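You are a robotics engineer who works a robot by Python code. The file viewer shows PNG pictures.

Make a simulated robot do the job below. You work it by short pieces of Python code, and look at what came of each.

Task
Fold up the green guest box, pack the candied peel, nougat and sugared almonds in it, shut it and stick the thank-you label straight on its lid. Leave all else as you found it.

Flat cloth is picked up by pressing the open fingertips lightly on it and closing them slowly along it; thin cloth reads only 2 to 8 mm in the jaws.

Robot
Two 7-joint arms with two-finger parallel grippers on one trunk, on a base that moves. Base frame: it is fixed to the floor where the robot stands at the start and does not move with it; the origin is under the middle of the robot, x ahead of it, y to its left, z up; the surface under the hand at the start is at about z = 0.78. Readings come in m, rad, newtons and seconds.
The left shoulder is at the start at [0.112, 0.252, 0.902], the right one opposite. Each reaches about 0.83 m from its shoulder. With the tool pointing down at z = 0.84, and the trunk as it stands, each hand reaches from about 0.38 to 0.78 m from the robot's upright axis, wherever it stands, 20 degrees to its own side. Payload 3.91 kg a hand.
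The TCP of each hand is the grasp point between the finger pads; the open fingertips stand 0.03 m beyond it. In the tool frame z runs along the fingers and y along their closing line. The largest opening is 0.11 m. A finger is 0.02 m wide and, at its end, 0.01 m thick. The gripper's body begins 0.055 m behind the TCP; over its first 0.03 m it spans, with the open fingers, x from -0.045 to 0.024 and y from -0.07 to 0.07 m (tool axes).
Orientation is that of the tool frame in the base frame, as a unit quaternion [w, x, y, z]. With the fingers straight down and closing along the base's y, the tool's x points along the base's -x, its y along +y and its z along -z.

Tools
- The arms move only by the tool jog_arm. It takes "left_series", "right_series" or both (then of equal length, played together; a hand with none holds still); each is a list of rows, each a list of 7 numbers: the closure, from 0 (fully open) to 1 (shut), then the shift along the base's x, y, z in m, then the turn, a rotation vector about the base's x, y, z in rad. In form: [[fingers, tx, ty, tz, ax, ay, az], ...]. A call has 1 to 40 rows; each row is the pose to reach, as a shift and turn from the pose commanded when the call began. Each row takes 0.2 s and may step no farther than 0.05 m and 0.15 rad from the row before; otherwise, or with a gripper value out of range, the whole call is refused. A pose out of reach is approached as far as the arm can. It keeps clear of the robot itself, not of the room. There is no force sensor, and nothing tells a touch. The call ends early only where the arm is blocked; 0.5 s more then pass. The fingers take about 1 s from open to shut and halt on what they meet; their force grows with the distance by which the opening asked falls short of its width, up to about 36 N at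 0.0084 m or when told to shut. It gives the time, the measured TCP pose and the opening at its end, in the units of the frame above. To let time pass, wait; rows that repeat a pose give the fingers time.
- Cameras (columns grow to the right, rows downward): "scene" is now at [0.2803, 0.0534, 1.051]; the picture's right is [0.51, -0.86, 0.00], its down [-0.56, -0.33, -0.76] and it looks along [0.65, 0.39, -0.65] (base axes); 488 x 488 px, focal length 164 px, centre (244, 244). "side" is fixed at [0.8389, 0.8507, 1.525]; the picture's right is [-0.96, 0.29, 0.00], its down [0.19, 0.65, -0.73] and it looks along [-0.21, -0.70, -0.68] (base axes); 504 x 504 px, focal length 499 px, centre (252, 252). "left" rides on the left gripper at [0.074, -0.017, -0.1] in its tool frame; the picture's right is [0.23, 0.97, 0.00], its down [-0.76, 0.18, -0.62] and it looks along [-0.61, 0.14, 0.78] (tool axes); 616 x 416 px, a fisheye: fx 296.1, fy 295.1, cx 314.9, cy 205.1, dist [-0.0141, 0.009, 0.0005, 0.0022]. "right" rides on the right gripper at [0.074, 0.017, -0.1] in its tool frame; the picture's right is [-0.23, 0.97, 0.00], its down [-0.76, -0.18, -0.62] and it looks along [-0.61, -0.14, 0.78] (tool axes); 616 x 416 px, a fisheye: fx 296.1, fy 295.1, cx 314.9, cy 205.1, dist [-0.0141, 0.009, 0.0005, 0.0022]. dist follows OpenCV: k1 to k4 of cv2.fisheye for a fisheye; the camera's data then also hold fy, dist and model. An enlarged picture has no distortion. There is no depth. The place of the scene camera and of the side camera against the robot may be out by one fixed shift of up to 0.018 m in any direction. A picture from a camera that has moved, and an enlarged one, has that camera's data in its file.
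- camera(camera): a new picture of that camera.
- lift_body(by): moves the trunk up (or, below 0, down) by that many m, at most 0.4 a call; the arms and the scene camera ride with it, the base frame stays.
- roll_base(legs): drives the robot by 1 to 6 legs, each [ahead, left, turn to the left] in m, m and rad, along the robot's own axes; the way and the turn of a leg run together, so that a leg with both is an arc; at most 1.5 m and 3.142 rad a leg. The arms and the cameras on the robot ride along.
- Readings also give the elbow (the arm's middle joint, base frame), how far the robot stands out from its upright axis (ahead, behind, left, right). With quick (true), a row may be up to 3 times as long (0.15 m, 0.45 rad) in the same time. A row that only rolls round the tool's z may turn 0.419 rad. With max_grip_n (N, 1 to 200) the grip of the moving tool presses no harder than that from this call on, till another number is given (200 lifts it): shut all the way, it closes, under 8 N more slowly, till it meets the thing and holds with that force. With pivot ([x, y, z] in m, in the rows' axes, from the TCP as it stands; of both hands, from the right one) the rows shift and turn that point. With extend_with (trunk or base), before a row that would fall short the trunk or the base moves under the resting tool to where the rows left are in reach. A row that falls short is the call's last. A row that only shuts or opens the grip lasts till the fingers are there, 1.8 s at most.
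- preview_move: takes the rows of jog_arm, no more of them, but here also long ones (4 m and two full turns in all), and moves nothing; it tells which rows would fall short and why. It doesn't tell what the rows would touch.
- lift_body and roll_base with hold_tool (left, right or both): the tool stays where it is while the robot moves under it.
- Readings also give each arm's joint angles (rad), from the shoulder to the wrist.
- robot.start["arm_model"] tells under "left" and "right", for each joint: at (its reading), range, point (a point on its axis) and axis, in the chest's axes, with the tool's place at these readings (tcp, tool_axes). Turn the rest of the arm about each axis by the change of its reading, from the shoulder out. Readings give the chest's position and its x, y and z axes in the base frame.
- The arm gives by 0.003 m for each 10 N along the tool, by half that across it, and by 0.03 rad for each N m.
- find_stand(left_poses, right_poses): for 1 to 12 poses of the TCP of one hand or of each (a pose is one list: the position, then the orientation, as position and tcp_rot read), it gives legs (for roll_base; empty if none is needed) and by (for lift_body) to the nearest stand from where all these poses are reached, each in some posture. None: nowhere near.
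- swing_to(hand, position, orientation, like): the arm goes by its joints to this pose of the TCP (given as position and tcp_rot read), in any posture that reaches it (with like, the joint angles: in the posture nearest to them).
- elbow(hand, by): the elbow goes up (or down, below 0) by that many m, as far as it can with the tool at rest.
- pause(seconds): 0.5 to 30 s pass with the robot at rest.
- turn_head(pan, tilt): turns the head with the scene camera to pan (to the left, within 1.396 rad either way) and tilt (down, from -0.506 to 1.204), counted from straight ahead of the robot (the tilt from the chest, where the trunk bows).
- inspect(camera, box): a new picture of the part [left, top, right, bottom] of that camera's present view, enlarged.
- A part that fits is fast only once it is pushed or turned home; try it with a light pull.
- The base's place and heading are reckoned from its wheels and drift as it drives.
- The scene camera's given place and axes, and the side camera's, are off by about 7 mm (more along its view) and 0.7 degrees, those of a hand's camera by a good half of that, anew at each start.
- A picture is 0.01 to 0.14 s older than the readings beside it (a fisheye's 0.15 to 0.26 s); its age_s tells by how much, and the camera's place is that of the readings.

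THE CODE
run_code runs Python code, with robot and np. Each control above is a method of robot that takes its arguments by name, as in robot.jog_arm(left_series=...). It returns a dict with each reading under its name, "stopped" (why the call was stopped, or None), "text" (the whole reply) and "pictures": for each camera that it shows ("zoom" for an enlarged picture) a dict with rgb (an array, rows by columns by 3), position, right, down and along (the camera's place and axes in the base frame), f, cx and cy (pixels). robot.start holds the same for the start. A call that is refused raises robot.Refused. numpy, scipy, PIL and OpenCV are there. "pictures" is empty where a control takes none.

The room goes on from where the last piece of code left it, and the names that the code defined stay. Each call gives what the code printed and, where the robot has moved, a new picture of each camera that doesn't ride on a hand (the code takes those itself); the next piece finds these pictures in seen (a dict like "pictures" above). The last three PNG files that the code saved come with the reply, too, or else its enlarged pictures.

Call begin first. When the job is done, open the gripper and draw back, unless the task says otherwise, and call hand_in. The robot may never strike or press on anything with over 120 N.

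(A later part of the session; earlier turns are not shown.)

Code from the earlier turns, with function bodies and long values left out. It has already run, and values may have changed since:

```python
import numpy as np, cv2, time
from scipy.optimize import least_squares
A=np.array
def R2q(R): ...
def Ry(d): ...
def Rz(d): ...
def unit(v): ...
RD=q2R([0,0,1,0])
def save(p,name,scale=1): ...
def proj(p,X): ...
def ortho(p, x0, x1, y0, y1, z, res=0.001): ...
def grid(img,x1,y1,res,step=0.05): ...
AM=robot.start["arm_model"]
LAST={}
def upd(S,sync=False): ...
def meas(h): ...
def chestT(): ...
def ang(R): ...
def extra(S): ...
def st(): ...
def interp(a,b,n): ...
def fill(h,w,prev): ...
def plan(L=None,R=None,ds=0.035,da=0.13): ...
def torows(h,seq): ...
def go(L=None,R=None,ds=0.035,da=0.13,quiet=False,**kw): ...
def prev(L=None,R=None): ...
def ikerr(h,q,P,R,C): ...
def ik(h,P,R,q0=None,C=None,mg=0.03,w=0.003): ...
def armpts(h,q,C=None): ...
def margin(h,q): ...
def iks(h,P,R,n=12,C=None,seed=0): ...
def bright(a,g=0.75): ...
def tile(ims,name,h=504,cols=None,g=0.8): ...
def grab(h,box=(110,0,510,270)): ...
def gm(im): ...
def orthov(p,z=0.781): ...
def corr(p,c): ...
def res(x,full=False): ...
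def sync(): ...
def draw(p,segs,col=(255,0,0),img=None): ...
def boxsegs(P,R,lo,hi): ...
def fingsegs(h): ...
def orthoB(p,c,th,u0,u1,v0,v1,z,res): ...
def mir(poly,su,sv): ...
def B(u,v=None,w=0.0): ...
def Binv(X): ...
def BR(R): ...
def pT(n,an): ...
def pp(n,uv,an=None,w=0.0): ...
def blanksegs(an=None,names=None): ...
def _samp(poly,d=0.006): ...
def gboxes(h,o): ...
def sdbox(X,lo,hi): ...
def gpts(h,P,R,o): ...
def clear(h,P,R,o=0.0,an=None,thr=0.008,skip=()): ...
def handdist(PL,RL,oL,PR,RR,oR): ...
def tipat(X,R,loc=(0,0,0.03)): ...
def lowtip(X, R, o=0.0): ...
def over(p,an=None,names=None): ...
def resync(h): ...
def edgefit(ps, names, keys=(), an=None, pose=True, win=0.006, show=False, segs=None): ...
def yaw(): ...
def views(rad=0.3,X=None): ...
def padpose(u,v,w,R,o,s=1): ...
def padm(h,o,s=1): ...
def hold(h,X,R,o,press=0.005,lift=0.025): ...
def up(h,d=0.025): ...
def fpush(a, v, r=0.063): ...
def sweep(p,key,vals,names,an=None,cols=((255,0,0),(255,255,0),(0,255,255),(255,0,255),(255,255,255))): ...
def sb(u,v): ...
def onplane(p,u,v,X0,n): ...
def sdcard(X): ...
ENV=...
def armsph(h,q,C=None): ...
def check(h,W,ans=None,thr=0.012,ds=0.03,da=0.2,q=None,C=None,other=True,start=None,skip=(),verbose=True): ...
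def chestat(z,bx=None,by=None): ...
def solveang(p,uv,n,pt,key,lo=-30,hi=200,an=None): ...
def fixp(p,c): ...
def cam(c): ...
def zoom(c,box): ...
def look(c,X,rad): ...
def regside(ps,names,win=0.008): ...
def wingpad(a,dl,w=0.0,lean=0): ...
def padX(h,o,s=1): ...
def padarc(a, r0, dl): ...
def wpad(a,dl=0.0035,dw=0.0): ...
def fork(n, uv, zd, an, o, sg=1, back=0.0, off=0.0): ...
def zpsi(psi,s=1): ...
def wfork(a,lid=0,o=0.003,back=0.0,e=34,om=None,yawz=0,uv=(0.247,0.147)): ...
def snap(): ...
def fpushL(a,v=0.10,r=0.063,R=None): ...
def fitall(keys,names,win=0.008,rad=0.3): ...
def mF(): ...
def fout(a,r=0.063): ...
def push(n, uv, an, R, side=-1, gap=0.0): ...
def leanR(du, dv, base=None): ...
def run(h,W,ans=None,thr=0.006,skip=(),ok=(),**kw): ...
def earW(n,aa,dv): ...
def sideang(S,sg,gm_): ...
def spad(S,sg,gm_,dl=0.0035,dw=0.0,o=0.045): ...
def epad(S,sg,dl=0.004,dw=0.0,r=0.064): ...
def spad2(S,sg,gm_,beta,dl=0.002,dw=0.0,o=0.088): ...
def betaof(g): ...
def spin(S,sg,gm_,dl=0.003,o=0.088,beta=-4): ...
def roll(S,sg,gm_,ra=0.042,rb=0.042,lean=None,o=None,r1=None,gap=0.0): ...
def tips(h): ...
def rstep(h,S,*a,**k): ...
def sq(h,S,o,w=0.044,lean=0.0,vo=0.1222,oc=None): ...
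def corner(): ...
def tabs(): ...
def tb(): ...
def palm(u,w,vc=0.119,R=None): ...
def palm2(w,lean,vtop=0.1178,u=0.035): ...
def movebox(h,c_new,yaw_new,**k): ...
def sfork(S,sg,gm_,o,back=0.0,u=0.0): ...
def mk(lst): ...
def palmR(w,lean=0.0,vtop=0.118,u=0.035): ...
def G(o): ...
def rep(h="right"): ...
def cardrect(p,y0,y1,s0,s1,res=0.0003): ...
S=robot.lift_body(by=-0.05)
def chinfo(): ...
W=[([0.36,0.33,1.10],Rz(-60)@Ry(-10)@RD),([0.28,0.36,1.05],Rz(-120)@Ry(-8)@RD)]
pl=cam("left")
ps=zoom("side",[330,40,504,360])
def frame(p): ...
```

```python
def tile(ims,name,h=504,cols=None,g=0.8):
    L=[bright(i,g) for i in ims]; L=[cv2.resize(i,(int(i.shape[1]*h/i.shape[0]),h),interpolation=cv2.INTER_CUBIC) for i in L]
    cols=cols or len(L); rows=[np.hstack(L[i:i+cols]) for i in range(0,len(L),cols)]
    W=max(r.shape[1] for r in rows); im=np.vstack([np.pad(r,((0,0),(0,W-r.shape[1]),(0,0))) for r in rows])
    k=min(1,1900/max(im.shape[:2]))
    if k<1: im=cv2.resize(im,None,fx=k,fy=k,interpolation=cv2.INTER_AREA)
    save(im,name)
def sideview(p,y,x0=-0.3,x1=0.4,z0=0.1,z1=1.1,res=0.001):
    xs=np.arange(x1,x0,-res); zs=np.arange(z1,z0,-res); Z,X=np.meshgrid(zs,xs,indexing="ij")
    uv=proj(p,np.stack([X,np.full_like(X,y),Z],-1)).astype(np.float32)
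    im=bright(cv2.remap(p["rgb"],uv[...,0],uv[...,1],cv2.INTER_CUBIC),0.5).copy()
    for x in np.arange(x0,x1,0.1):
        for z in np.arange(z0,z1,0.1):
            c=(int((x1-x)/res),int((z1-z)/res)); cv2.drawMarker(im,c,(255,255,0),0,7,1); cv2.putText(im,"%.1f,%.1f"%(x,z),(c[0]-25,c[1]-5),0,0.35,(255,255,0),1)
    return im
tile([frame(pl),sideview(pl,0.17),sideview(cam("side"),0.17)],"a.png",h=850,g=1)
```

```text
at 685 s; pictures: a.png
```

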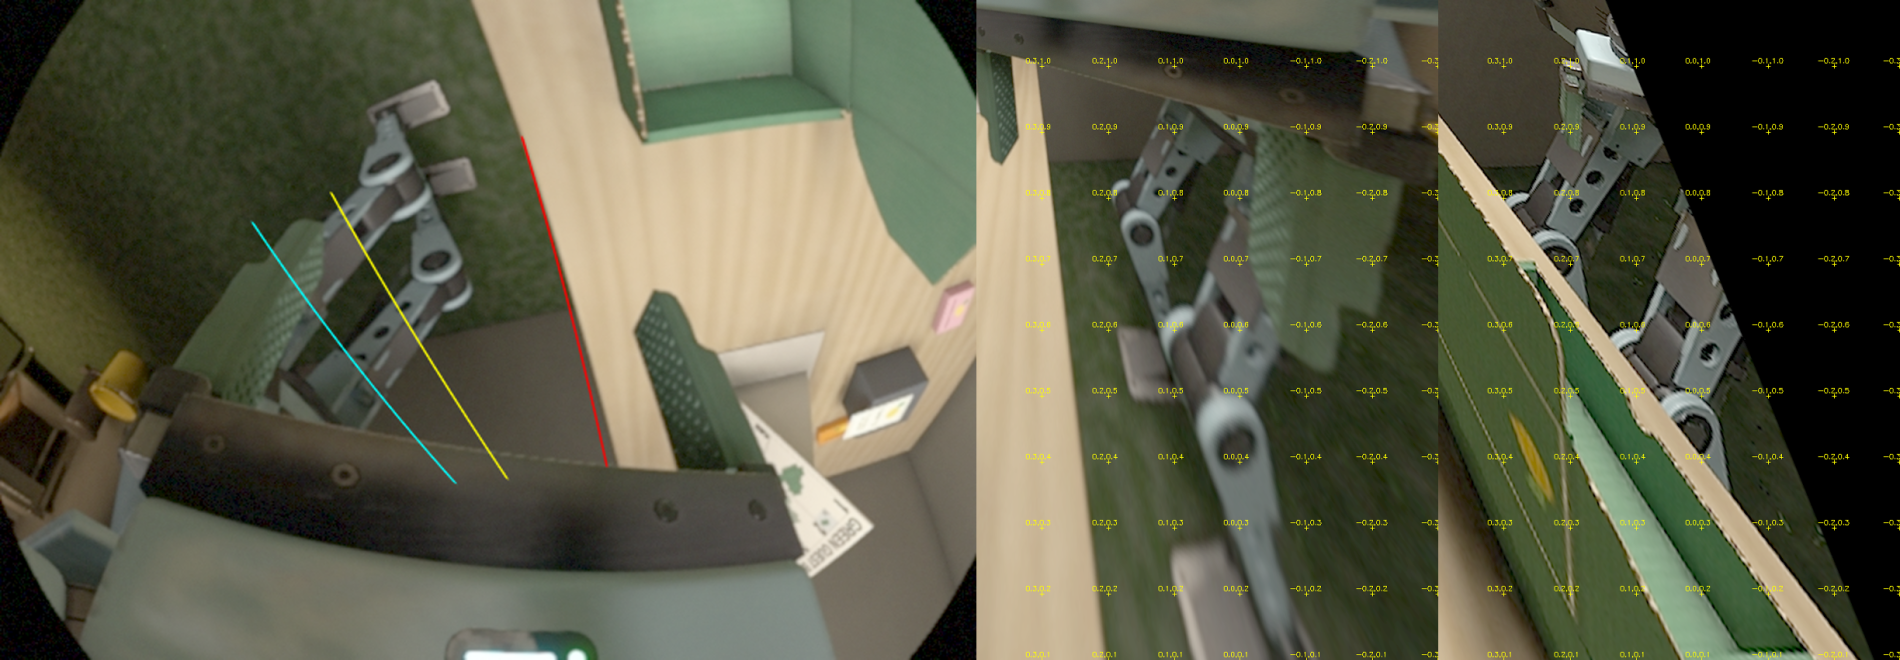

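```python
run("left",[([0.36,0.31,1.12],Rz(-60)@Ry(-10)@RD),([0.42,0.23,1.17],Ry(-25)@RD)],ok=("jlim",),quiet=True)
S=robot.roll_base(legs=[[0.19,0.03,0]]); upd(S,True); print(extra(S),LAST["robot x, y, heading"],LAST["stands out"]); st()
tile([cam("scene"),cam("right")],"a.png",h=700,g=0.7)
```

```text
check left {} q [ 1.89  0.76 -1.04  2.09  1.37 -1.9   1.19]
[] [0.1431, 0.0524, 0.012] [0.507, 0.28, 0.545, 0.53]
L [0.6083 0.2623 1.1698] err mm [0. 0. 0.] rot deg [0. 0. 0.] open 0.1099 q [ 1.98  0.8  -1.17  2.09  1.4  -1.8   1.21]
R [ 0.6307 -0.157   1.1691] err mm [0. 0. 0.] rot deg [0. 0. 0.] open 0.1101 q [ 1.71  0.71 -0.83  2.04  1.23 -2.01  1.08]
at 691 s; pictures: scene, side, a.png
```

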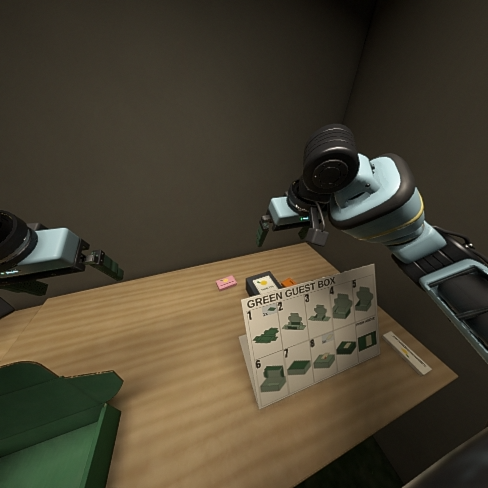

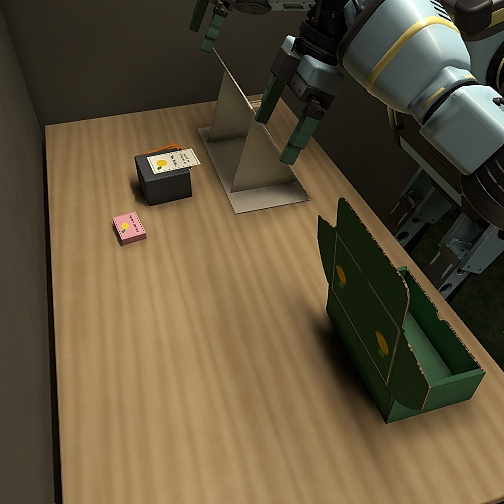

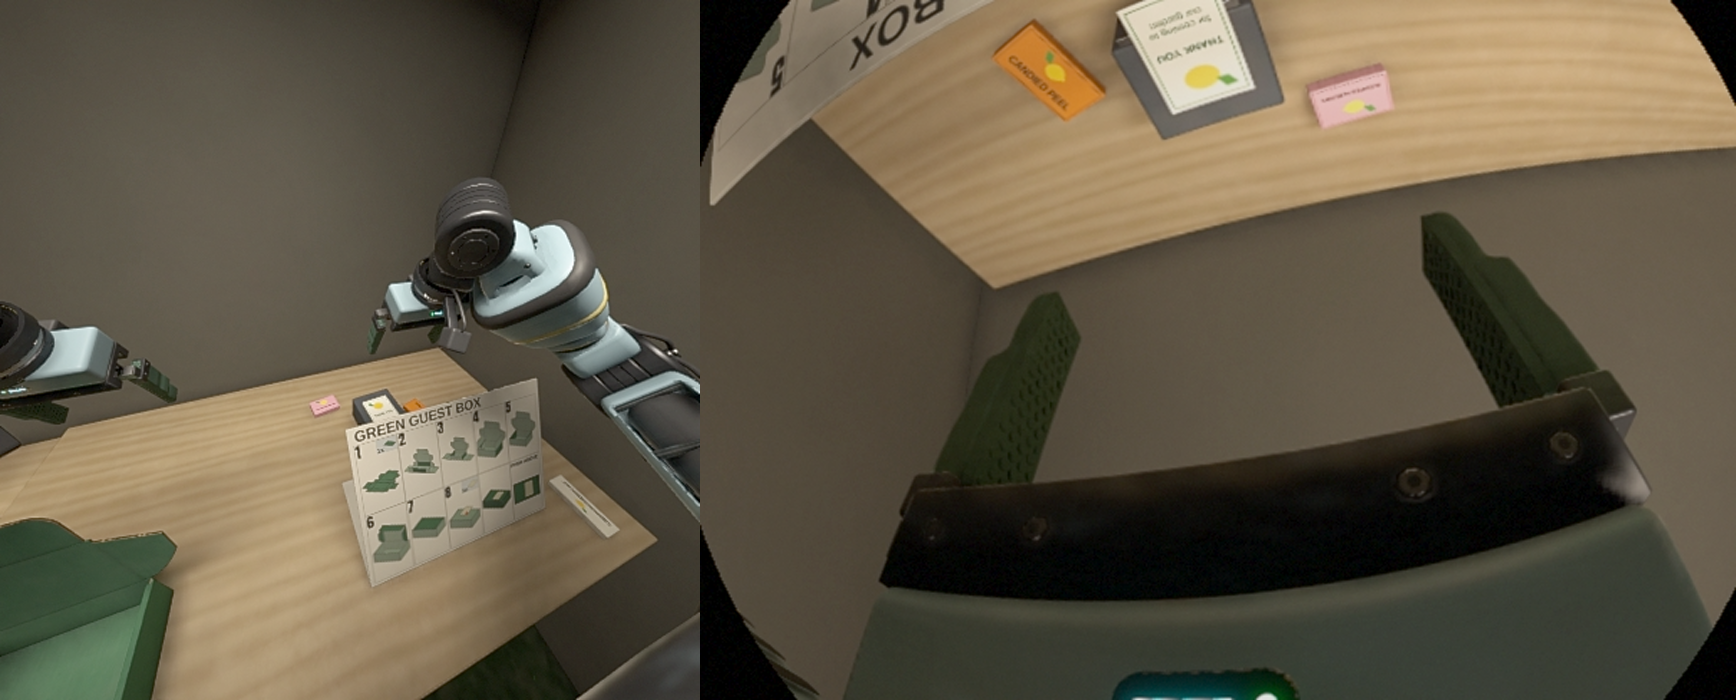

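```python
pA=cam("right")
run("right",[([0.69,-0.26,1.11],Ry(-5)@RD),([0.71,-0.30,1.09],RD)],ok=("jlim",))
pB=cam("right"); pBz=look("right",[0.74,-0.35,0.79],0.11)
print(LAST["right_elbow"],chinfo())
tile([grid(ortho(p,0.60,0.92,-0.48,0.04,0.80,0.0007),0.92,0.04,0.0007) for p in (pA,pB)],"a.png",h=600)
tile([pB,grid(ortho(pBz,0.64,0.86,-0.46,-0.24,0.80,0.0004),0.86,-0.24,0.0004,0.02)],"b.png",h=650)
```

```text
check right {} q [ 1.73  0.79 -0.98  1.36  1.33 -1.98  0.5 ]
L [0.6093 0.2618 1.1694] err mm [ 1.  -0.5 -0.4] rot deg [0. 0. 0.] open 0.1099 q [ 1.98  0.8  -1.17  2.09  1.4  -1.8   1.21]
R [ 0.7111 -0.3015  1.0908] err mm [ 1.1 -1.5  0.8] rot deg [0. 0. 0.] open 0.1101 q [ 1.86  0.83 -1.22  1.35  1.47 -1.86  0.51]
[0.4361, -0.4186, 1.1959] (np.float64(1.2039), np.float64(0.0279), 19.83)
at 694 s; pictures: scene, side, a.png, b.png
```

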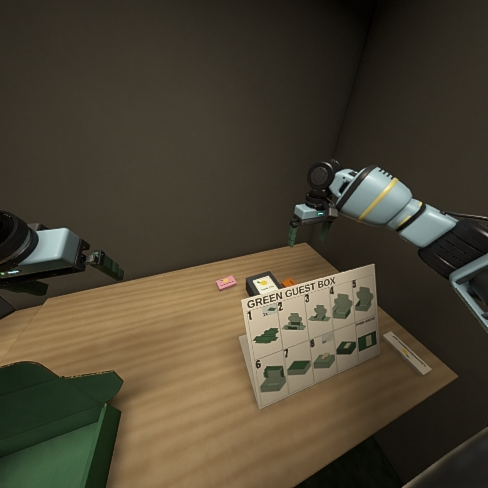

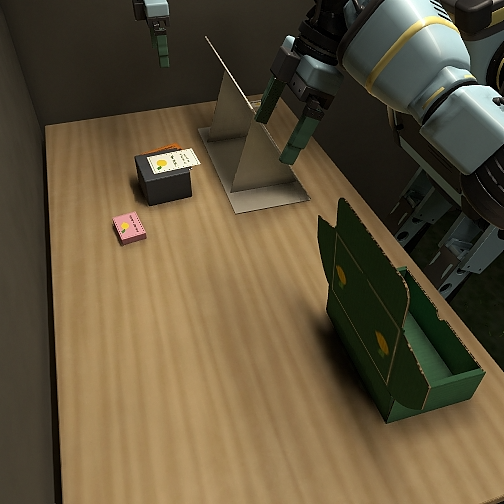

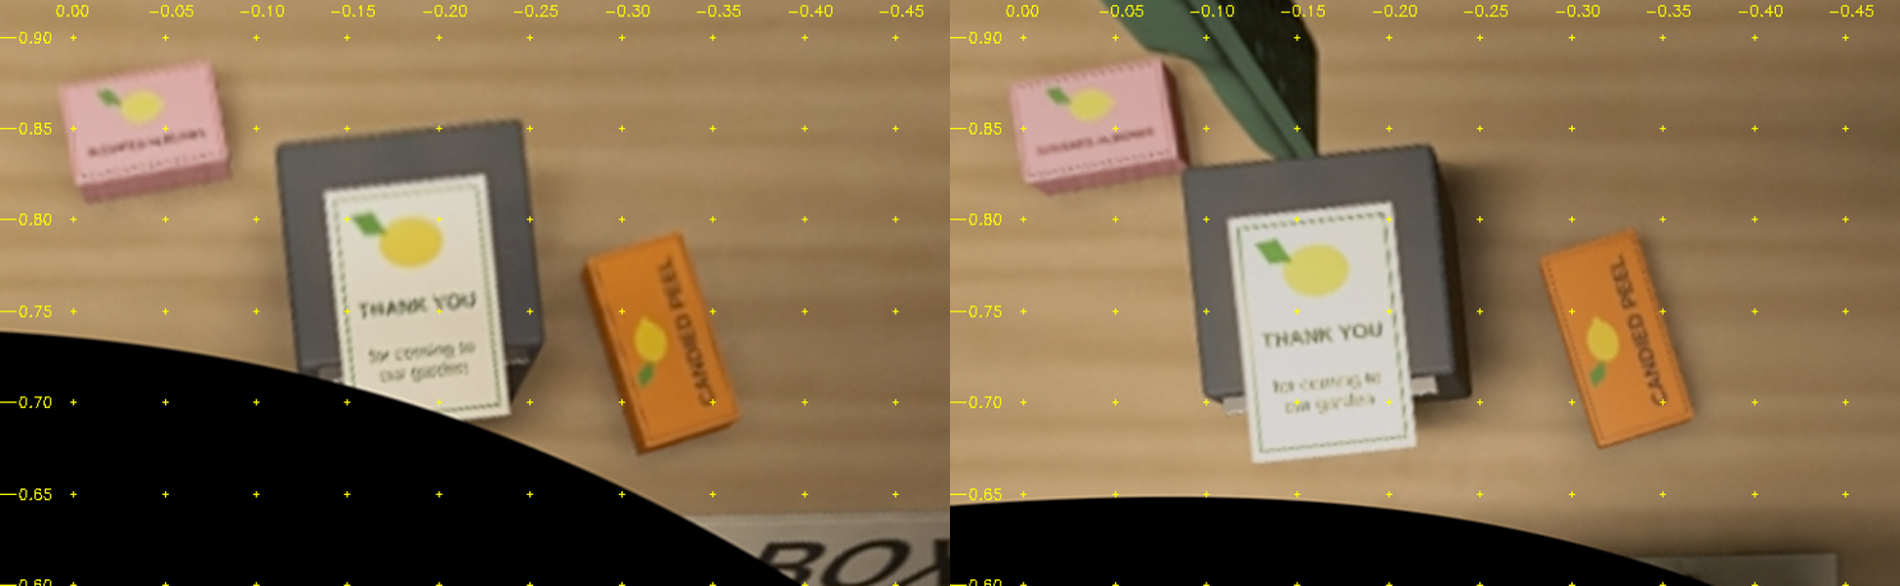

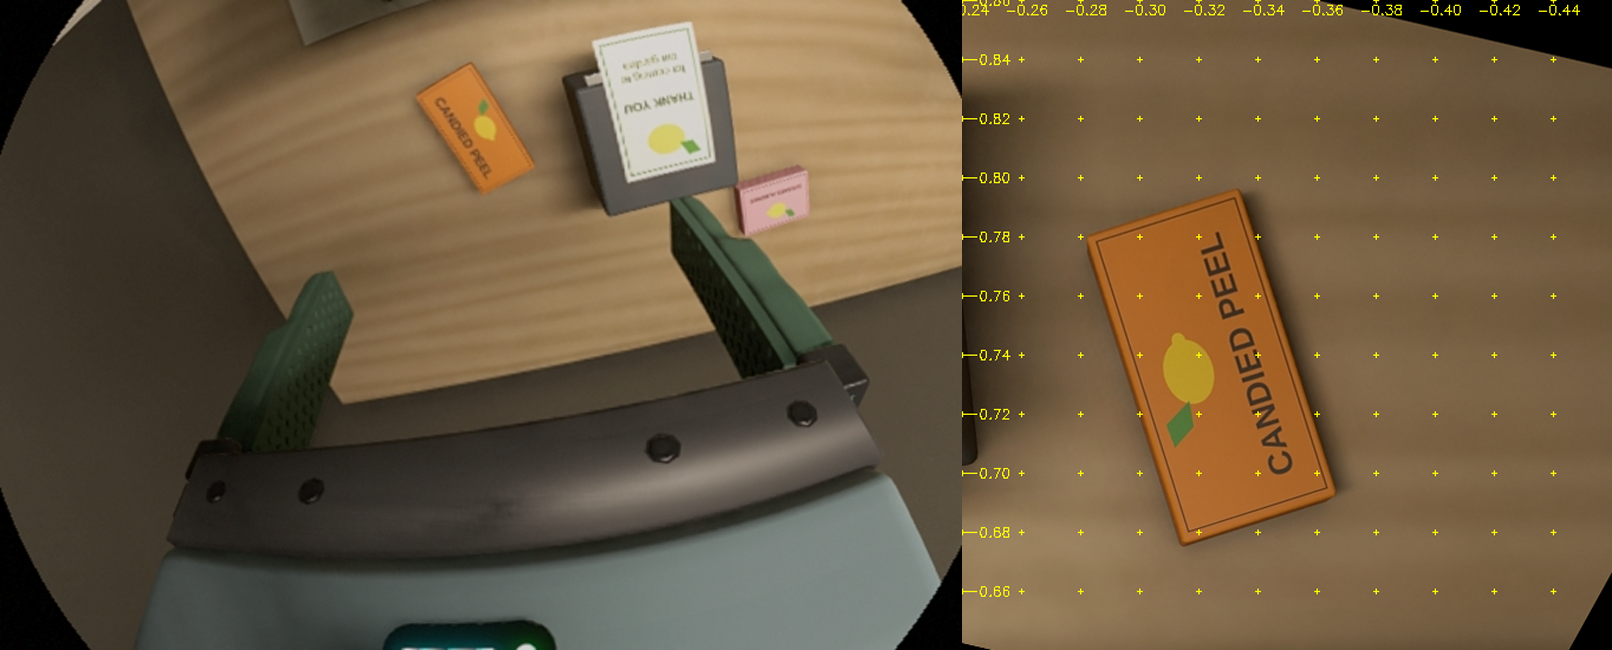

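```python
CHz=A([0.9144,1.1525,1.2058,1.2564]); CHx=A([0.0964,0.0464,0.0224,-0.0094]); CHp=A([41.1,26.1,19.5,9.3])
def chestat(bx,by,th,z):
    Rb=Rz(th); return A([bx,by,0])+Rb@A([np.interp(z,CHz,CHx),0,z]),Rb@Ry(np.interp(z,CHz,CHp))
def sdcard(X):
    # triangular prism of the instruction card (exact distance in the x-z section)
    V=A([[0.422,0.78],[0.574,1.048],[0.615,0.78]]); Q=X[:,[0,2]]; d=np.full(len(X),9.); ins=np.ones(len(X),bool)
    for a,b in zip(V,np.roll(V,-1,0)):
        e=b-a; t=np.clip((Q-a)@e/(e@e),0,1); d=np.minimum(d,np.linalg.norm(Q-a-t[:,None]*e,axis=1)); ins&=(e[0]*(Q-a)[:,1]-e[1]*(Q-a)[:,0])<0
    d=np.where(ins,-d,d); dy=np.maximum(X[:,1]+0.026,-0.457-X[:,1])
    return np.hypot(np.maximum(d,0),np.maximum(dy,0))+np.minimum(np.maximum(d,dy),0)
ENV["card"]=sdcard
def armsph(h,q,C=None):
    p=armpts(h,q,C); S=[(p[1]+(p[3]-p[1])*t,0.06) for t in np.linspace(0.3,1,8)]
    S+=[(p[4]+(p[5]-p[4])*t,r) for t,r in((-.3,.055),(-.15,.05),(0,.05),(.2,.06),(.3,.064),(.4,.066),(.5,.066),(.6,.062),(.7,.055),(.8,.045),(1,.058))]
    return A([s[0] for s in S]),A([s[1] for s in S])
def armclr(h,q=None,C=None):
    S,r=armsph(h,A(LAST[h+"_joint angles"]) if q is None else q,C); return {n:round(float((f(S)-r).min()),3) for n,f in ENV.items() if n in("card","wall","disp","tab")}
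Pp=A([0.7365,-0.324,0.814]); Rpe=Rz(17.3)@RD
for bx,by,th,z in [(0.143,0.05,0,1.204),(0.21,0.05,0,1.204),(0.21,0.0,0,1.204),(0.21,0.05,0,1.25),(0.21,0.05,0,1.16),(0.21,0.10,0,1.204)]:
    C=chestat(bx,by,th,z); res=[]
    for q in iks("right",Pp,Rpe,n=30,C=C):
        if q[4]>0 and q[5]<0 and q[0]>0.5:
            p=armpts("right",q,C); res.append((round(p[3][2],3),round(p[3][1],3),armclr("right",q,C)["card"],round(margin("right",q),2)))
    print(bx,by,z,[tuple(float(x) for x in r) for r in sorted(set(res))][::2])
```

```text
0.143 0.05 1.204 [(0.989, -0.294, -0.073, 0.29), (1.005, -0.328, -0.072, 0.36), (1.016, -0.341, -0.071, 0.4), (1.085, -0.381, -0.054, 0.68)]
0.21 0.05 1.204 [(0.94, -0.313, -0.071, 0.14), (0.967, -0.363, -0.07, 0.24), (0.991, -0.39, -0.066, 0.33), (1.09, -0.438, -0.04, 0.69)]
0.21 0.0 1.204 [(0.93, -0.331, -0.076, 0.1), (0.957, -0.39, -0.067, 0.2), (0.985, -0.423, -0.06, 0.31), (1.083, -0.471, -0.045, 0.67)]
0.21 0.05 1.25 [(1.001, -0.3, -0.073, 0.33), (1.016, -0.332, -0.072, 0.39), (1.036, -0.358, -0.068, 0.47), (1.055, -0.375, -0.063, 0.54), (1.178, -0.392, 0.002, 0.5)]
0.21 0.05 1.16 [(0.906, -0.348, -0.088, 0.03), (0.927, -0.38, -0.08, 0.11), (0.952, -0.407, -0.071, 0.2), (0.999, -0.439, -0.058, 0.37), (1.061, -0.459, -0.044, 0.6)]
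0.21 0.1 1.204 [(0.954, -0.291, -0.072, 0.18), (0.978, -0.331, -0.073, 0.27), (0.998, -0.354, -0.07, 0.35), (1.094, -0.4, -0.048, 0.71)]
at 694 s; pictures: none, as the robot has not moved
```

```python
def ikel(h,P,R,ez,C=None,q0=None):
    C=C or chestT(); lim=A(AM[h]["range"]); lo=lim[:,0]+.03; hi=lim[:,1]-.03
    q0=np.clip(A(LAST[h+"_joint angles"] if q0 is None else q0,float),lo+1e-4,hi-1e-4)
    s=least_squares(lambda q:np.r_[ikerr(h,q,A(P),R,C),0.05*(armpts(h,q,C)[3][2]-ez),0.0002*(q-q0)],q0,bounds=(lo,hi),max_nfev=100)
    return s.x,float(np.linalg.norm(ikerr(h,s.x,A(P),R,C)))
for bx,by,th,z in [(0.143,0.05,0,1.204),(0.21,0.05,0,1.204),(0.21,0.0,0,1.204),(0.21,0.05,0,1.25),(0.21,0.05,0,1.16)]:
    C=chestat(bx,by,th,z); q=None; print(bx,by,z)
    for ez in (1.15,1.2,1.23,1.26,1.30):
        q,e=ikel("right",Pp,Rpe,ez,C,q); print("   ",np.round(armpts("right",q,C)[3],3),round(e,4),armclr("right",q,C)["card"],np.round(q,2))
```

```text
0.143 0.05 1.204
    [ 0.469 -0.372  1.15 ] 0.0 -0.014 [ 1.8   0.61 -2.08  0.95  1.85 -1.05 -0.02]
    [ 0.487 -0.344  1.185] 0.0 0.007 [ 1.96  0.49 -2.54  0.95  2.28 -0.88 -0.13]
    [ 0.487 -0.344  1.185] 0.0001 0.007 [ 1.96  0.49 -2.54  0.95  2.28 -0.88 -0.13]
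    [ 0.487 -0.344  1.185] 0.0002 0.007 [ 1.96  0.49 -2.54  0.95  2.28 -0.88 -0.13]
    [ 0.487 -0.345  1.185] 0.0004 0.007 [ 1.96  0.49 -2.54  0.95  2.28 -0.88 -0.13]
0.21 0.05 1.204
    [ 0.488 -0.434  1.15 ] 0.0 -0.01 [ 1.76  0.85 -1.94  1.36  1.57 -1.08  0.23]
    [ 0.514 -0.41   1.2  ] 0.0 0.02 [ 2.01  0.73 -2.4   1.36  1.86 -0.85  0.19]
    [ 0.523 -0.396  1.215] 0.0 0.029 [ 2.07  0.67 -2.54  1.36  1.98 -0.78  0.15]
    [ 0.523 -0.396  1.215] 0.0001 0.029 [ 2.07  0.67 -2.54  1.36  1.98 -0.78  0.15]
    [ 0.523 -0.396  1.215] 0.0002 0.029 [ 2.07  0.67 -2.54  1.36  1.98 -0.78  0.15]
0.21 0.0 1.204
    [ 0.504 -0.466  1.15 ] 0.0 -0.002 [ 1.77  0.78 -1.95  1.41  1.54 -1.08  0.36]
    [ 0.528 -0.44   1.2  ] 0.0 0.026 [ 2.    0.66 -2.37  1.41  1.8  -0.86  0.33]
    [ 0.539 -0.422  1.22 ] 0.0 0.036 [ 2.08  0.59 -2.54  1.41  1.95 -0.76  0.29]
    [ 0.539 -0.422  1.22 ] 0.0001 0.036 [ 2.08  0.59 -2.54  1.41  1.95 -0.76  0.29]
    [ 0.539 -0.422  1.22 ] 0.0002 0.036 [ 2.08  0.59 -2.54  1.41  1.95 -0.76  0.29]
0.21 0.05 1.25
    [ 0.475 -0.4    1.15 ] 0.0 -0.016 [ 1.41  0.72 -1.76  1.08  1.53 -1.08  0.09]
    [ 0.504 -0.378  1.2  ] 0.0 0.016 [ 1.66  0.62 -2.31  1.08  1.93 -0.85  0.05]
    [ 0.517 -0.36   1.218] 0.0 0.028 [ 1.74  0.55 -2.54  1.08  2.16 -0.75 -0.02]
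    [ 0.517 -0.36   1.218] 0.0001 0.028 [ 1.74  0.55 -2.54  1.08  2.16 -0.75 -0.02]
    [ 0.517 -0.361  1.218] 0.0002 0.028 [ 1.74  0.55 -2.54  1.08  2.16 -0.75 -0.02]
0.21 0.05 1.16
    [ 0.495 -0.45   1.15 ] 0.0 -0.005 [ 2.07  0.91 -2.12  1.53  1.64 -1.07  0.29]
    [ 0.519 -0.421  1.2  ] 0.0 0.022 [ 2.3   0.77 -2.53  1.53  1.88 -0.85  0.24]
    [ 0.519 -0.42   1.201] 0.0 0.023 [ 2.3   0.77 -2.54  1.53  1.89 -0.85  0.24]
    [ 0.519 -0.42   1.201] 0.0001 0.023 [ 2.3   0.77 -2.54  1.53  1.89 -0.85  0.24]
    [ 0.519 -0.42   1.201] 0.0002 0.023 [ 2.3   0.77 -2.54  1.53  1.89 -0.85  0.24]
at 694 s; pictures: none, as the robot has not moved
```

```python
for bx,by,th,z in [(0.16,-0.05,25,1.204),(0.12,-0.05,40,1.204),(0.12,-0.12,40,1.204),(0.12,-0.12,40,1.25),(0.09,-0.10,55,1.204),(0.09,-0.18,55,1.204),(0.09,-0.18,55,1.25)]:
    C=chestat(bx,by,th,z); q=None; print(bx,by,th,z)
    for ez in (1.15,1.2,1.25,1.30):
        q,e=ikel("right",Pp,Rpe,ez,C,q); print("   ",np.round(armpts("right",q,C)[3],3),round(e,4),armclr("right",q,C),np.round(q,2))
```

```text
0.16 -0.05 25 1.204
    [ 0.531 -0.502  1.15 ] 0.0 {'card': 0.01, 'disp': 0.109, 'tab': 0.166, 'wall': 0.098} [ 1.51  1.31 -1.67  1.66  1.41 -1.09  0.52]
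    [ 0.556 -0.48   1.2  ] 0.0 {'card': 0.036, 'disp': 0.109, 'tab': 0.166, 'wall': 0.12} [ 2.1   1.22 -2.44  1.66  1.58 -0.88  0.54]
    [ 0.561 -0.475  1.208] 0.0 {'card': 0.041, 'disp': 0.109, 'tab': 0.166, 'wall': 0.125} [ 2.17  1.19 -2.54  1.66  1.62 -0.84  0.54]
    [ 0.561 -0.475  1.208] 0.0001 {'card': 0.041, 'disp': 0.109, 'tab': 0.166, 'wall': 0.125} [ 2.17  1.19 -2.54  1.66  1.62 -0.84  0.54]
0.12 -0.05 40 1.204
    [ 0.523 -0.475  1.167] 0.0 {'card': 0.011, 'disp': 0.109, 'tab': 0.166, 'wall': 0.125} [ 2.32  1.68 -2.54  1.66  1.47 -1.02  0.43]
    [ 0.54  -0.463  1.197] 0.0 {'card': 0.028, 'disp': 0.109, 'tab': 0.166, 'wall': 0.137} [ 0.8   1.63 -1.13  1.66  1.57 -0.89  0.44]
    [ 0.575 -0.418  1.25 ] 0.0 {'card': 0.055, 'disp': 0.109, 'tab': 0.166, 'wall': 0.182} [-0.25  1.85 -0.34  1.66  1.85 -0.62  0.38]
    [ 0.619 -0.316  1.29 ] 0.0 {'card': 0.077, 'disp': 0.109, 'tab': 0.166, 'wall': 0.246} [-0.59  2.22 -0.44  1.66  2.83 -0.3  -0.29]
0.12 -0.12 40 1.204
    [ 0.548 -0.52   1.151] 0.0 {'card': 0.019, 'disp': 0.109, 'tab': 0.166, 'wall': 0.08} [ 0.43  1.47 -0.59  1.71  1.39 -1.09  0.61]
    [ 0.567 -0.504  1.189] 0.0 {'card': 0.039, 'disp': 0.109, 'tab': 0.166, 'wall': 0.096} [ 2.24  1.48 -2.54  1.71  1.5  -0.93  0.64]
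    [ 0.567 -0.504  1.189] 0.0001 {'card': 0.039, 'disp': 0.109, 'tab': 0.166, 'wall': 0.096} [ 2.24  1.48 -2.54  1.71  1.51 -0.93  0.64]
    [ 0.568 -0.504  1.189] 0.0001 {'card': 0.039, 'disp': 0.109, 'tab': 0.166, 'wall': 0.096} [ 2.24  1.48 -2.54  1.71  1.51 -0.93  0.64]
0.12 -0.12 40 1.25
    [ 0.538 -0.51   1.15 ] 0.0 {'card': 0.013, 'disp': 0.109, 'tab': 0.166, 'wall': 0.09} [ 0.52  1.3  -0.82  1.52  1.31 -1.1   0.56]
    [ 0.566 -0.491  1.199] 0.0 {'card': 0.04, 'disp': 0.109, 'tab': 0.166, 'wall': 0.109} [ 1.35  1.35 -1.86  1.52  1.5  -0.89  0.6 ]
    [ 0.586 -0.464  1.234] 0.0 {'card': 0.056, 'disp': 0.109, 'tab': 0.166, 'wall': 0.136} [ 1.86  1.25 -2.54  1.52  1.68 -0.71  0.59]
    [ 0.586 -0.464  1.234] 0.0001 {'card': 0.056, 'disp': 0.109, 'tab': 0.166, 'wall': 0.136} [ 1.86  1.25 -2.54  1.52  1.68 -0.71  0.59]
0.09 -0.1 55 1.204
    [ 0.513 -0.479  1.15 ] 0.0 {'card': 0.0, 'disp': 0.109, 'tab': 0.166, 'wall': 0.121} [ 2.16  2.   -2.29  1.68  1.4  -1.09  0.41]
    [ 0.541 -0.461  1.2  ] 0.0 {'card': 0.029, 'disp': 0.109, 'tab': 0.166, 'wall': 0.139} [ 1.7   1.89 -2.06  1.68  1.57 -0.88  0.44]
    [ 0.576 -0.42   1.249] 0.0 {'card': 0.055, 'disp': 0.109, 'tab': 0.166, 'wall': 0.18} [ 0.85  1.83 -1.47  1.68  1.82 -0.62  0.39]
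    [ 0.624 -0.314  1.291] 0.0 {'card': 0.079, 'disp': 0.109, 'tab': 0.166, 'wall': 0.246} [-0.26  2.03 -0.83  1.68  2.83 -0.28 -0.31]
0.09 -0.18 55 1.204
    [ 0.553 -0.525  1.15 ] 0.0 {'card': 0.022, 'disp': 0.109, 'tab': 0.166, 'wall': 0.075} [ 2.28  1.85 -2.43  1.74  1.37 -1.09  0.64]
    [ 0.578 -0.503  1.199] 0.0 {'card': 0.046, 'disp': 0.109, 'tab': 0.166, 'wall': 0.097} [ 1.51  1.73 -1.85  1.74  1.52 -0.89  0.67]
    [ 0.605 -0.457  1.249] 0.0 {'card': 0.067, 'disp': 0.109, 'tab': 0.166, 'wall': 0.143} [ 0.24  1.8  -0.82  1.74  1.73 -0.63  0.65]
    [ 0.636 -0.34   1.295] 0.0 {'card': 0.084, 'disp': 0.109, 'tab': 0.166, 'wall': 0.246} [-0.47  2.15 -0.57  1.74  2.72 -0.24 -0.02]
0.09 -0.18 55 1.25
    [ 0.548 -0.52   1.15 ] 0.0 {'card': 0.018, 'disp': 0.109, 'tab': 0.166, 'wall': 0.08} [-0.42  1.26  0.14  1.57  1.29 -1.1   0.61]
    [ 0.577 -0.501  1.2  ] 0.0 {'card': 0.045, 'disp': 0.109, 'tab': 0.166, 'wall': 0.099} [-0.48  1.47 -0.02  1.57  1.46 -0.89  0.66]
    [ 0.59  -0.485  1.223] 0.0001 {'card': 0.055, 'disp': 0.109, 'tab': 0.166, 'wall': 0.115} [ 0.83  1.56 -1.44  1.57  1.56 -0.78  0.67]
    [ 0.592 -0.483  1.225] 0.0 {'card': 0.057, 'disp': 0.109, 'tab': 0.166, 'wall': 0.117} [ 1.92  1.56 -2.54  1.57  1.57 -0.77  0.67]
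at 694 s; pictures: none, as the robot has not moved
```

```python
def el(h,by):
    S=robot.elbow(hand=h,by=by); upd(S); print("elbow",h,LAST[h+"_elbow"],np.round(LAST[h+"_joint angles"],2),extra(S),armclr(h))
def ei(h): print(np.round(meas(h)[0],3),"elbow",LAST[h+"_elbow"],np.round(LAST[h+"_joint angles"],2),armclr(h),chinfo()[0])
go(R=[([0.7365,-0.324,1.03],Rpe,G(0.078))],quiet=True); ei("right")
el("right",0.15)
go(R=[([0.7365,-0.324,1.0],)],quiet=True,ds=0.01); ei("right")
go(R=[([0.7365,-0.324,1.03],)],quiet=True,ds=0.01); ei("right")
upd(robot.pause(seconds=2)); ei("right")
```

```text
[ 0.74  -0.324  1.031] elbow [0.451, -0.4112, 1.174] [ 1.78  0.8  -1.25  1.2   1.4  -1.74  0.08] {'card': 0.086, 'disp': 0.305, 'tab': 0.335, 'wall': 0.181} 1.2056
elbow right [0.4518, -0.3748, 1.3111] [ 2.43  0.64 -2.5   1.2   2.2  -1.22 -0.04] [] {'card': 0.155, 'disp': 0.317, 'tab': 0.383, 'wall': 0.214}
[ 0.738 -0.323  1.001] elbow [0.4519, -0.3823, 1.2909] [ 2.38  0.66 -2.46  1.22  2.15 -1.18 -0.01] {'card': 0.13, 'disp': 0.287, 'tab': 0.353, 'wall': 0.209} 1.2
[ 0.737 -0.323  1.032] elbow [0.4443, -0.3908, 1.2928] [ 2.4   0.7  -2.36  1.22  2.08 -1.28  0.01] {'card': 0.148, 'disp': 0.317, 'tab': 0.383, 'wall': 0.201} 1.1996
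[ 0.738 -0.324  1.031] elbow [0.4489, -0.3911, 1.2938] [ 2.4   0.7  -2.36  1.22  2.08 -1.28  0.01] {'card': 0.148, 'disp': 0.317, 'tab': 0.383, 'wall': 0.201} 1.1996
at 701 s; pictures: scene, side
```

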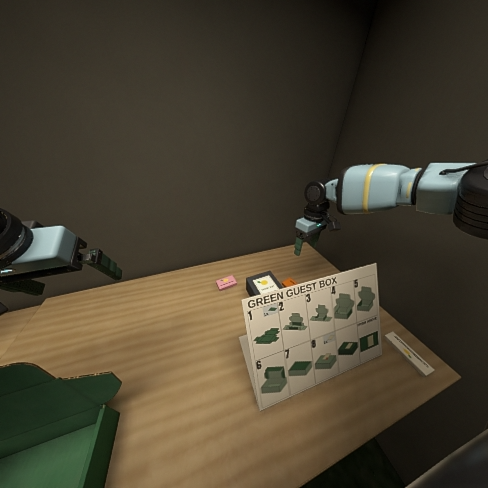

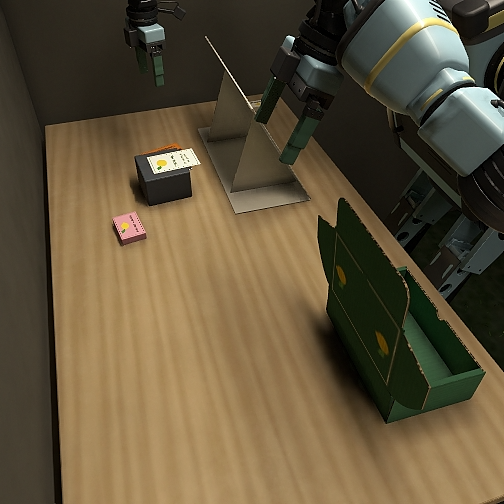

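```python
go(R=[([0.72,-0.324,1.125],Rz(5)@Ry(-10)@RD)],quiet=True); ei("right")
def drive(x,y,th,**kw):
    bx,by,bt=LAST["robot x, y, heading"]; dth=np.radians(th)-bt; d=Rz(-np.degrees(bt))@A([x-bx,y-by,0])
    legs=[]
    if np.hypot(d[0],d[1])>0.003: legs.append([float(d[0]),float(d[1]),0.0])
    if abs(dth)>0.005: legs.append([0.0,0.0,float(dth)])
    S=robot.roll_base(legs=legs,**kw); upd(S,True); print("base",LAST["robot x, y, heading"],S["stopped"],[l for l in extra(S) if "joints allow" not in l],LAST["stands out"])
drive(0.143,0.02,25); st()
drive(0.16,-0.06,25); ei("right"); ei("left")
```

```text
[ 0.722 -0.324  1.126] elbow [0.3998, -0.4322, 1.3089] [ 2.49  0.88 -2.1   1.41  1.87 -1.39  0.36] {'card': 0.201, 'disp': 0.407, 'tab': 0.39, 'wall': 0.163} 1.2027
base [0.1428, 0.0257, 0.435] None [] [0.609, 0.28, 0.546, 0.566]
L [0.4826 0.4042 1.1705] err mm [0. 0. 0.] rot deg [0. 0. 0.] open 0.1099 q [ 1.99  0.8  -1.17  2.09  1.41 -1.8   1.21]
R [ 0.8265 -0.0823  1.1266] err mm [0. 0. 0.] rot deg [0. 0. 0.] open 0.078 q [ 2.49  0.88 -2.1   1.41  1.87 -1.39  0.36]
base [0.1613, -0.0624, 0.439] None [] [0.608, 0.28, 0.545, 0.568]
[ 0.844 -0.169  1.126] elbow [0.596, -0.4006, 1.3071] [ 2.49  0.88 -2.1   1.41  1.87 -1.39  0.36] {'card': 0.175, 'disp': 0.396, 'tab': 0.39, 'wall': 0.165} 1.2038
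[0.5   0.318 1.17 ] elbow [0.2293, 0.4923, 1.2268] [ 1.99  0.8  -1.17  2.09  1.41 -1.8   1.21] {'card': 0.394, 'disp': 0.629, 'tab': 0.384, 'wall': 0.555} 1.2038
at 706 s; pictures: scene, side
```

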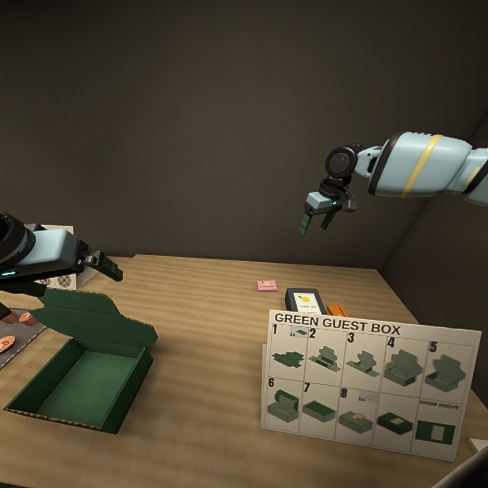

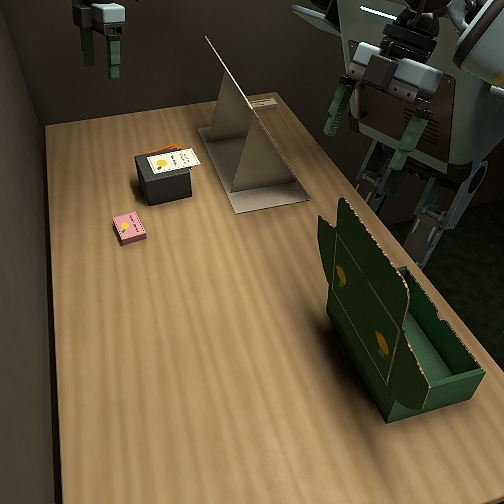

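```python
go(R=[([0.79,-0.25,1.08],Rpe)],quiet=True); ei("right")
go(R=[([0.745,-0.32,1.02],Rpe)],quiet=True); ei("right")
el("right",0.1)
pz=look("right",[0.7365,-0.324,0.80],0.1); ph=cam("scene")
im=draw(ph,[[[0.422,-0.028,0.78],[0.574,-0.028,1.048],[0.574,-0.457,1.048],[0.422,-0.457,0.78]]],img=bright(ph))
tile([grid(ortho(pz,0.64,0.86,-0.44,-0.22,0.80,0.0004),0.86,-0.22,0.0004,0.02),im],"a.png",h=800,g=1)
```

```text
[ 0.79  -0.249  1.081] elbow [0.5704, -0.4635, 1.275] [ 2.5   1.11 -2.12  1.62  1.81 -1.54  0.57] {'card': 0.159, 'disp': 0.359, 'tab': 0.38, 'wall': 0.135} 1.2029
[ 0.746 -0.318  1.021] elbow [0.5224, -0.5298, 1.2267] [ 2.48  1.39 -2.15  1.83  1.65 -1.52  0.55] {'card': 0.124, 'disp': 0.306, 'tab': 0.365, 'wall': 0.072} 1.2029
elbow right [0.5205, -0.5247, 1.2523] [ 2.7   1.34 -2.45  1.82  1.7  -1.43  0.53] ['right hand out of reach, approached as far as the arm can: row 1'] {'card': 0.135, 'disp': 0.304, 'tab': 0.372, 'wall': 0.076}
at 710 s; pictures: scene, side, a.png
```

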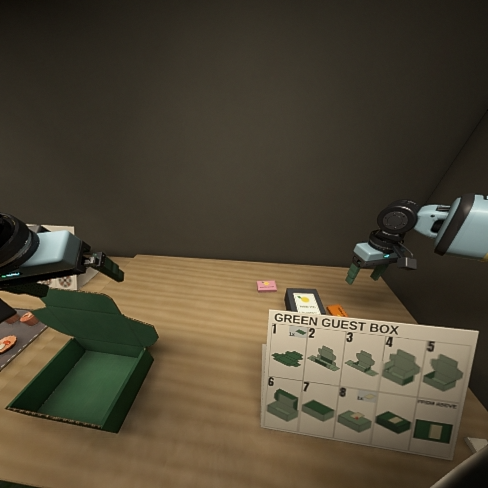

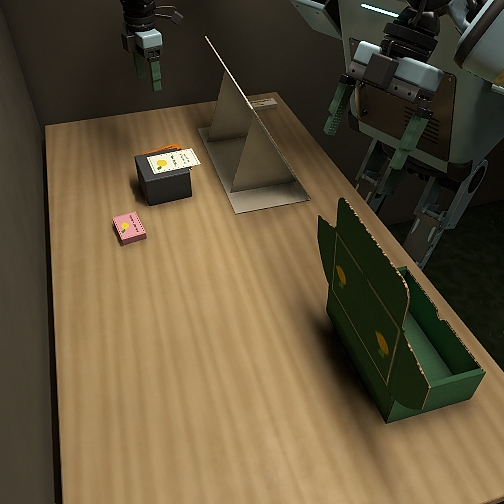

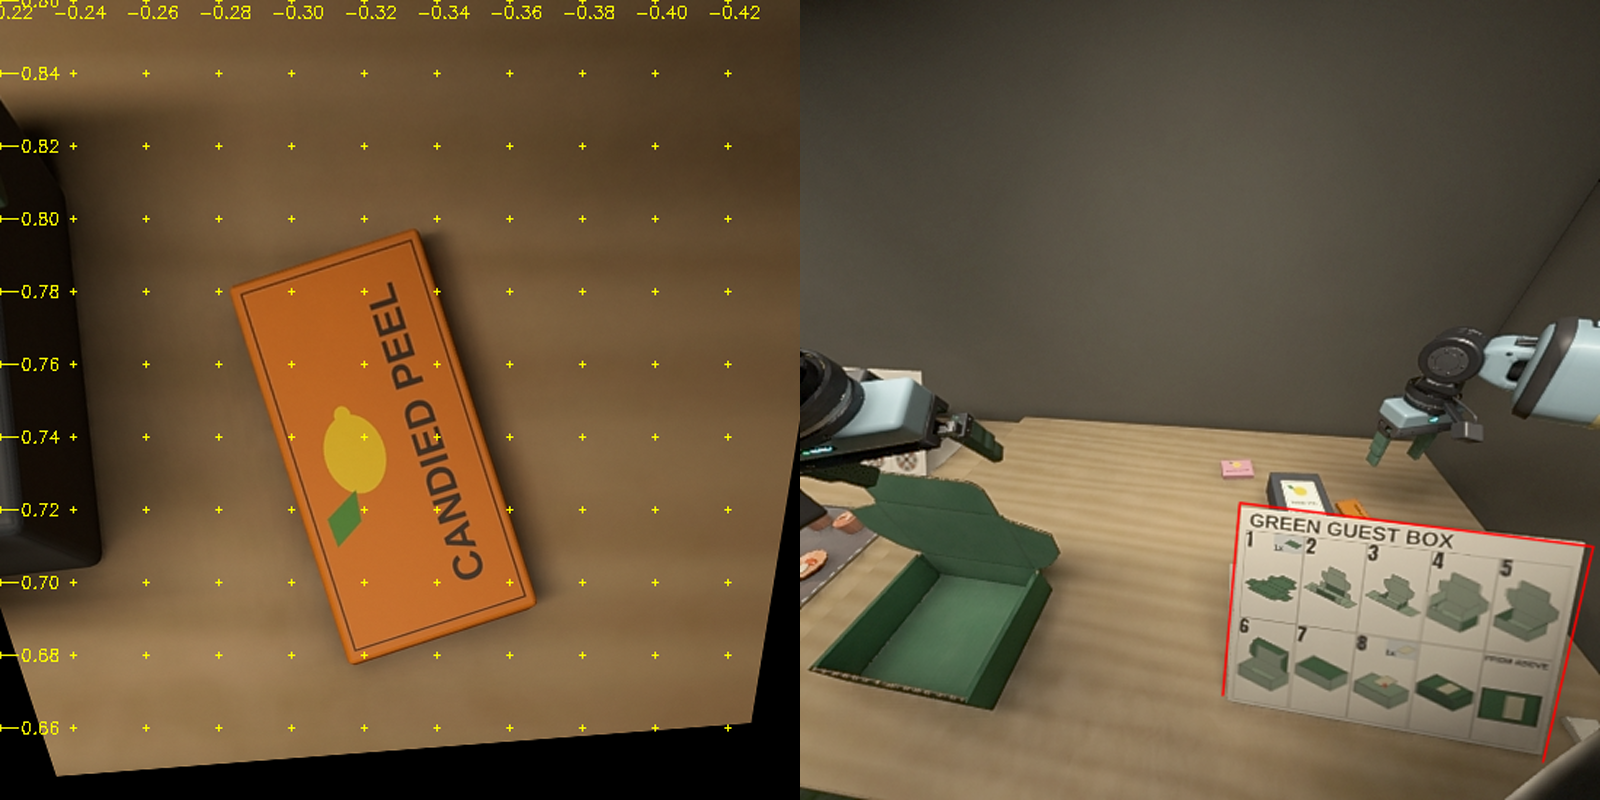

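```python
resync("right")
Pg=A([0.7375,-0.325,0.814])+Rz(17.3)@A([0.01,0,0])
for z in (0.97,0.93,0.89,0.86):
    go(R=[([Pg[0],Pg[1],z],Rpe)],quiet=True,ds=0.025); ei("right")
    if armclr("right")["card"]<0.04: break
tile([look("side",[0.66,-0.35,1.0],0.28),cam("right")],"a.png",h=700)
```

```text
[ 0.747 -0.321  0.968] elbow [0.5239, -0.5221, 1.227] [ 2.61  1.36 -2.44  1.83  1.65 -1.33  0.53] {'card': 0.098, 'disp': 0.253, 'tab': 0.318, 'wall': 0.076} 1.1966
[ 0.747 -0.322  0.928] elbow [0.5302, -0.5211, 1.211] [ 2.5   1.36 -2.41  1.82  1.61 -1.25  0.55] {'card': 0.077, 'disp': 0.215, 'tab': 0.28, 'wall': 0.079} 1.1921
[ 0.747 -0.322  0.887] elbow [0.5392, -0.5185, 1.1998] [ 2.38  1.34 -2.37  1.8   1.58 -1.16  0.55] {'card': 0.057, 'disp': 0.177, 'tab': 0.239, 'wall': 0.083} 1.1867
[ 0.746 -0.321  0.859] elbow [0.5428, -0.512, 1.1831] [ 2.24  1.34 -2.28  1.78  1.54 -1.12  0.56] {'card': 0.042, 'disp': 0.149, 'tab': 0.21, 'wall': 0.087} 1.182
at 714 s; pictures: scene, side, a.png
```

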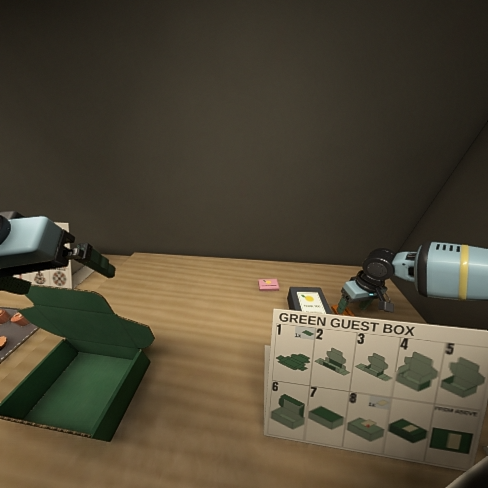

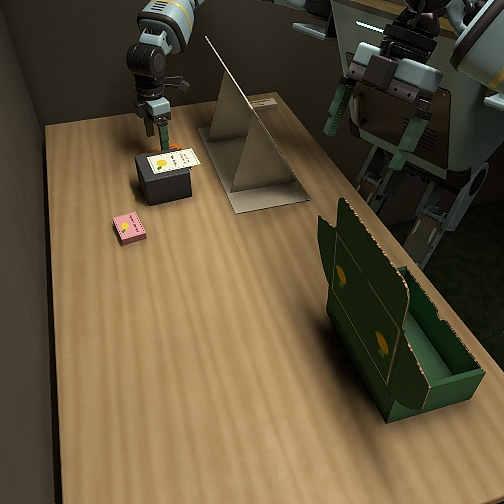

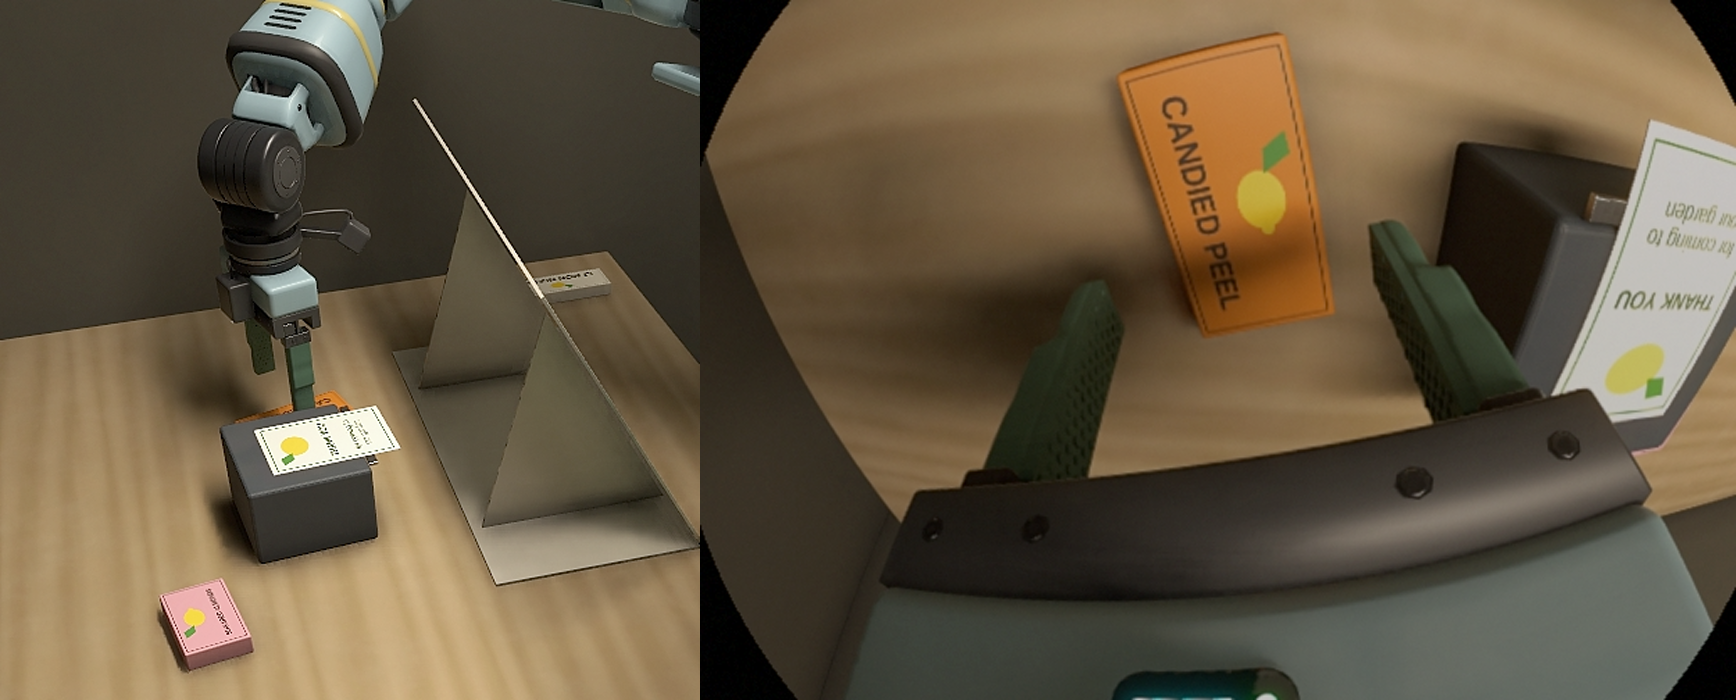

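```python
el("right",0.05); resync("right")
go(R=[([Pg[0],Pg[1],0.835],Rpe)],quiet=True,ds=0.025); ei("right")
if armclr("right")["card"]<0.04: el("right",0.04); resync("right")
go(R=[([Pg[0],Pg[1],0.8155],Rpe)],quiet=True,ds=0.025); ei("right")
tile([look("side",[0.66,-0.35,1.0],0.28),look("scene",[0.6,-0.42,1.06],0.15),cam("right")],"a.png",h=540)
```

```text
elbow right [0.5502, -0.5052, 1.2045] [ 2.38  1.28 -2.5   1.76  1.6  -1.03  0.56] ['right hand out of reach, approached as far as the arm can: row 1'] {'card': 0.053, 'disp': 0.149, 'tab': 0.21, 'wall': 0.097}
[ 0.748 -0.322  0.835] elbow [0.5587, -0.4985, 1.1964] [ 2.32  1.25 -2.51  1.73  1.6  -0.96  0.56] {'card': 0.048, 'disp': 0.128, 'tab': 0.187, 'wall': 0.105} 1.1861
[ 0.748 -0.324  0.816] elbow [0.561, -0.4904, 1.1862] [ 2.21  1.24 -2.44  1.7   1.58 -0.94  0.56] {'card': 0.042, 'disp': 0.11, 'tab': 0.167, 'wall': 0.108} 1.1856
at 718 s; pictures: scene, side, a.png
```

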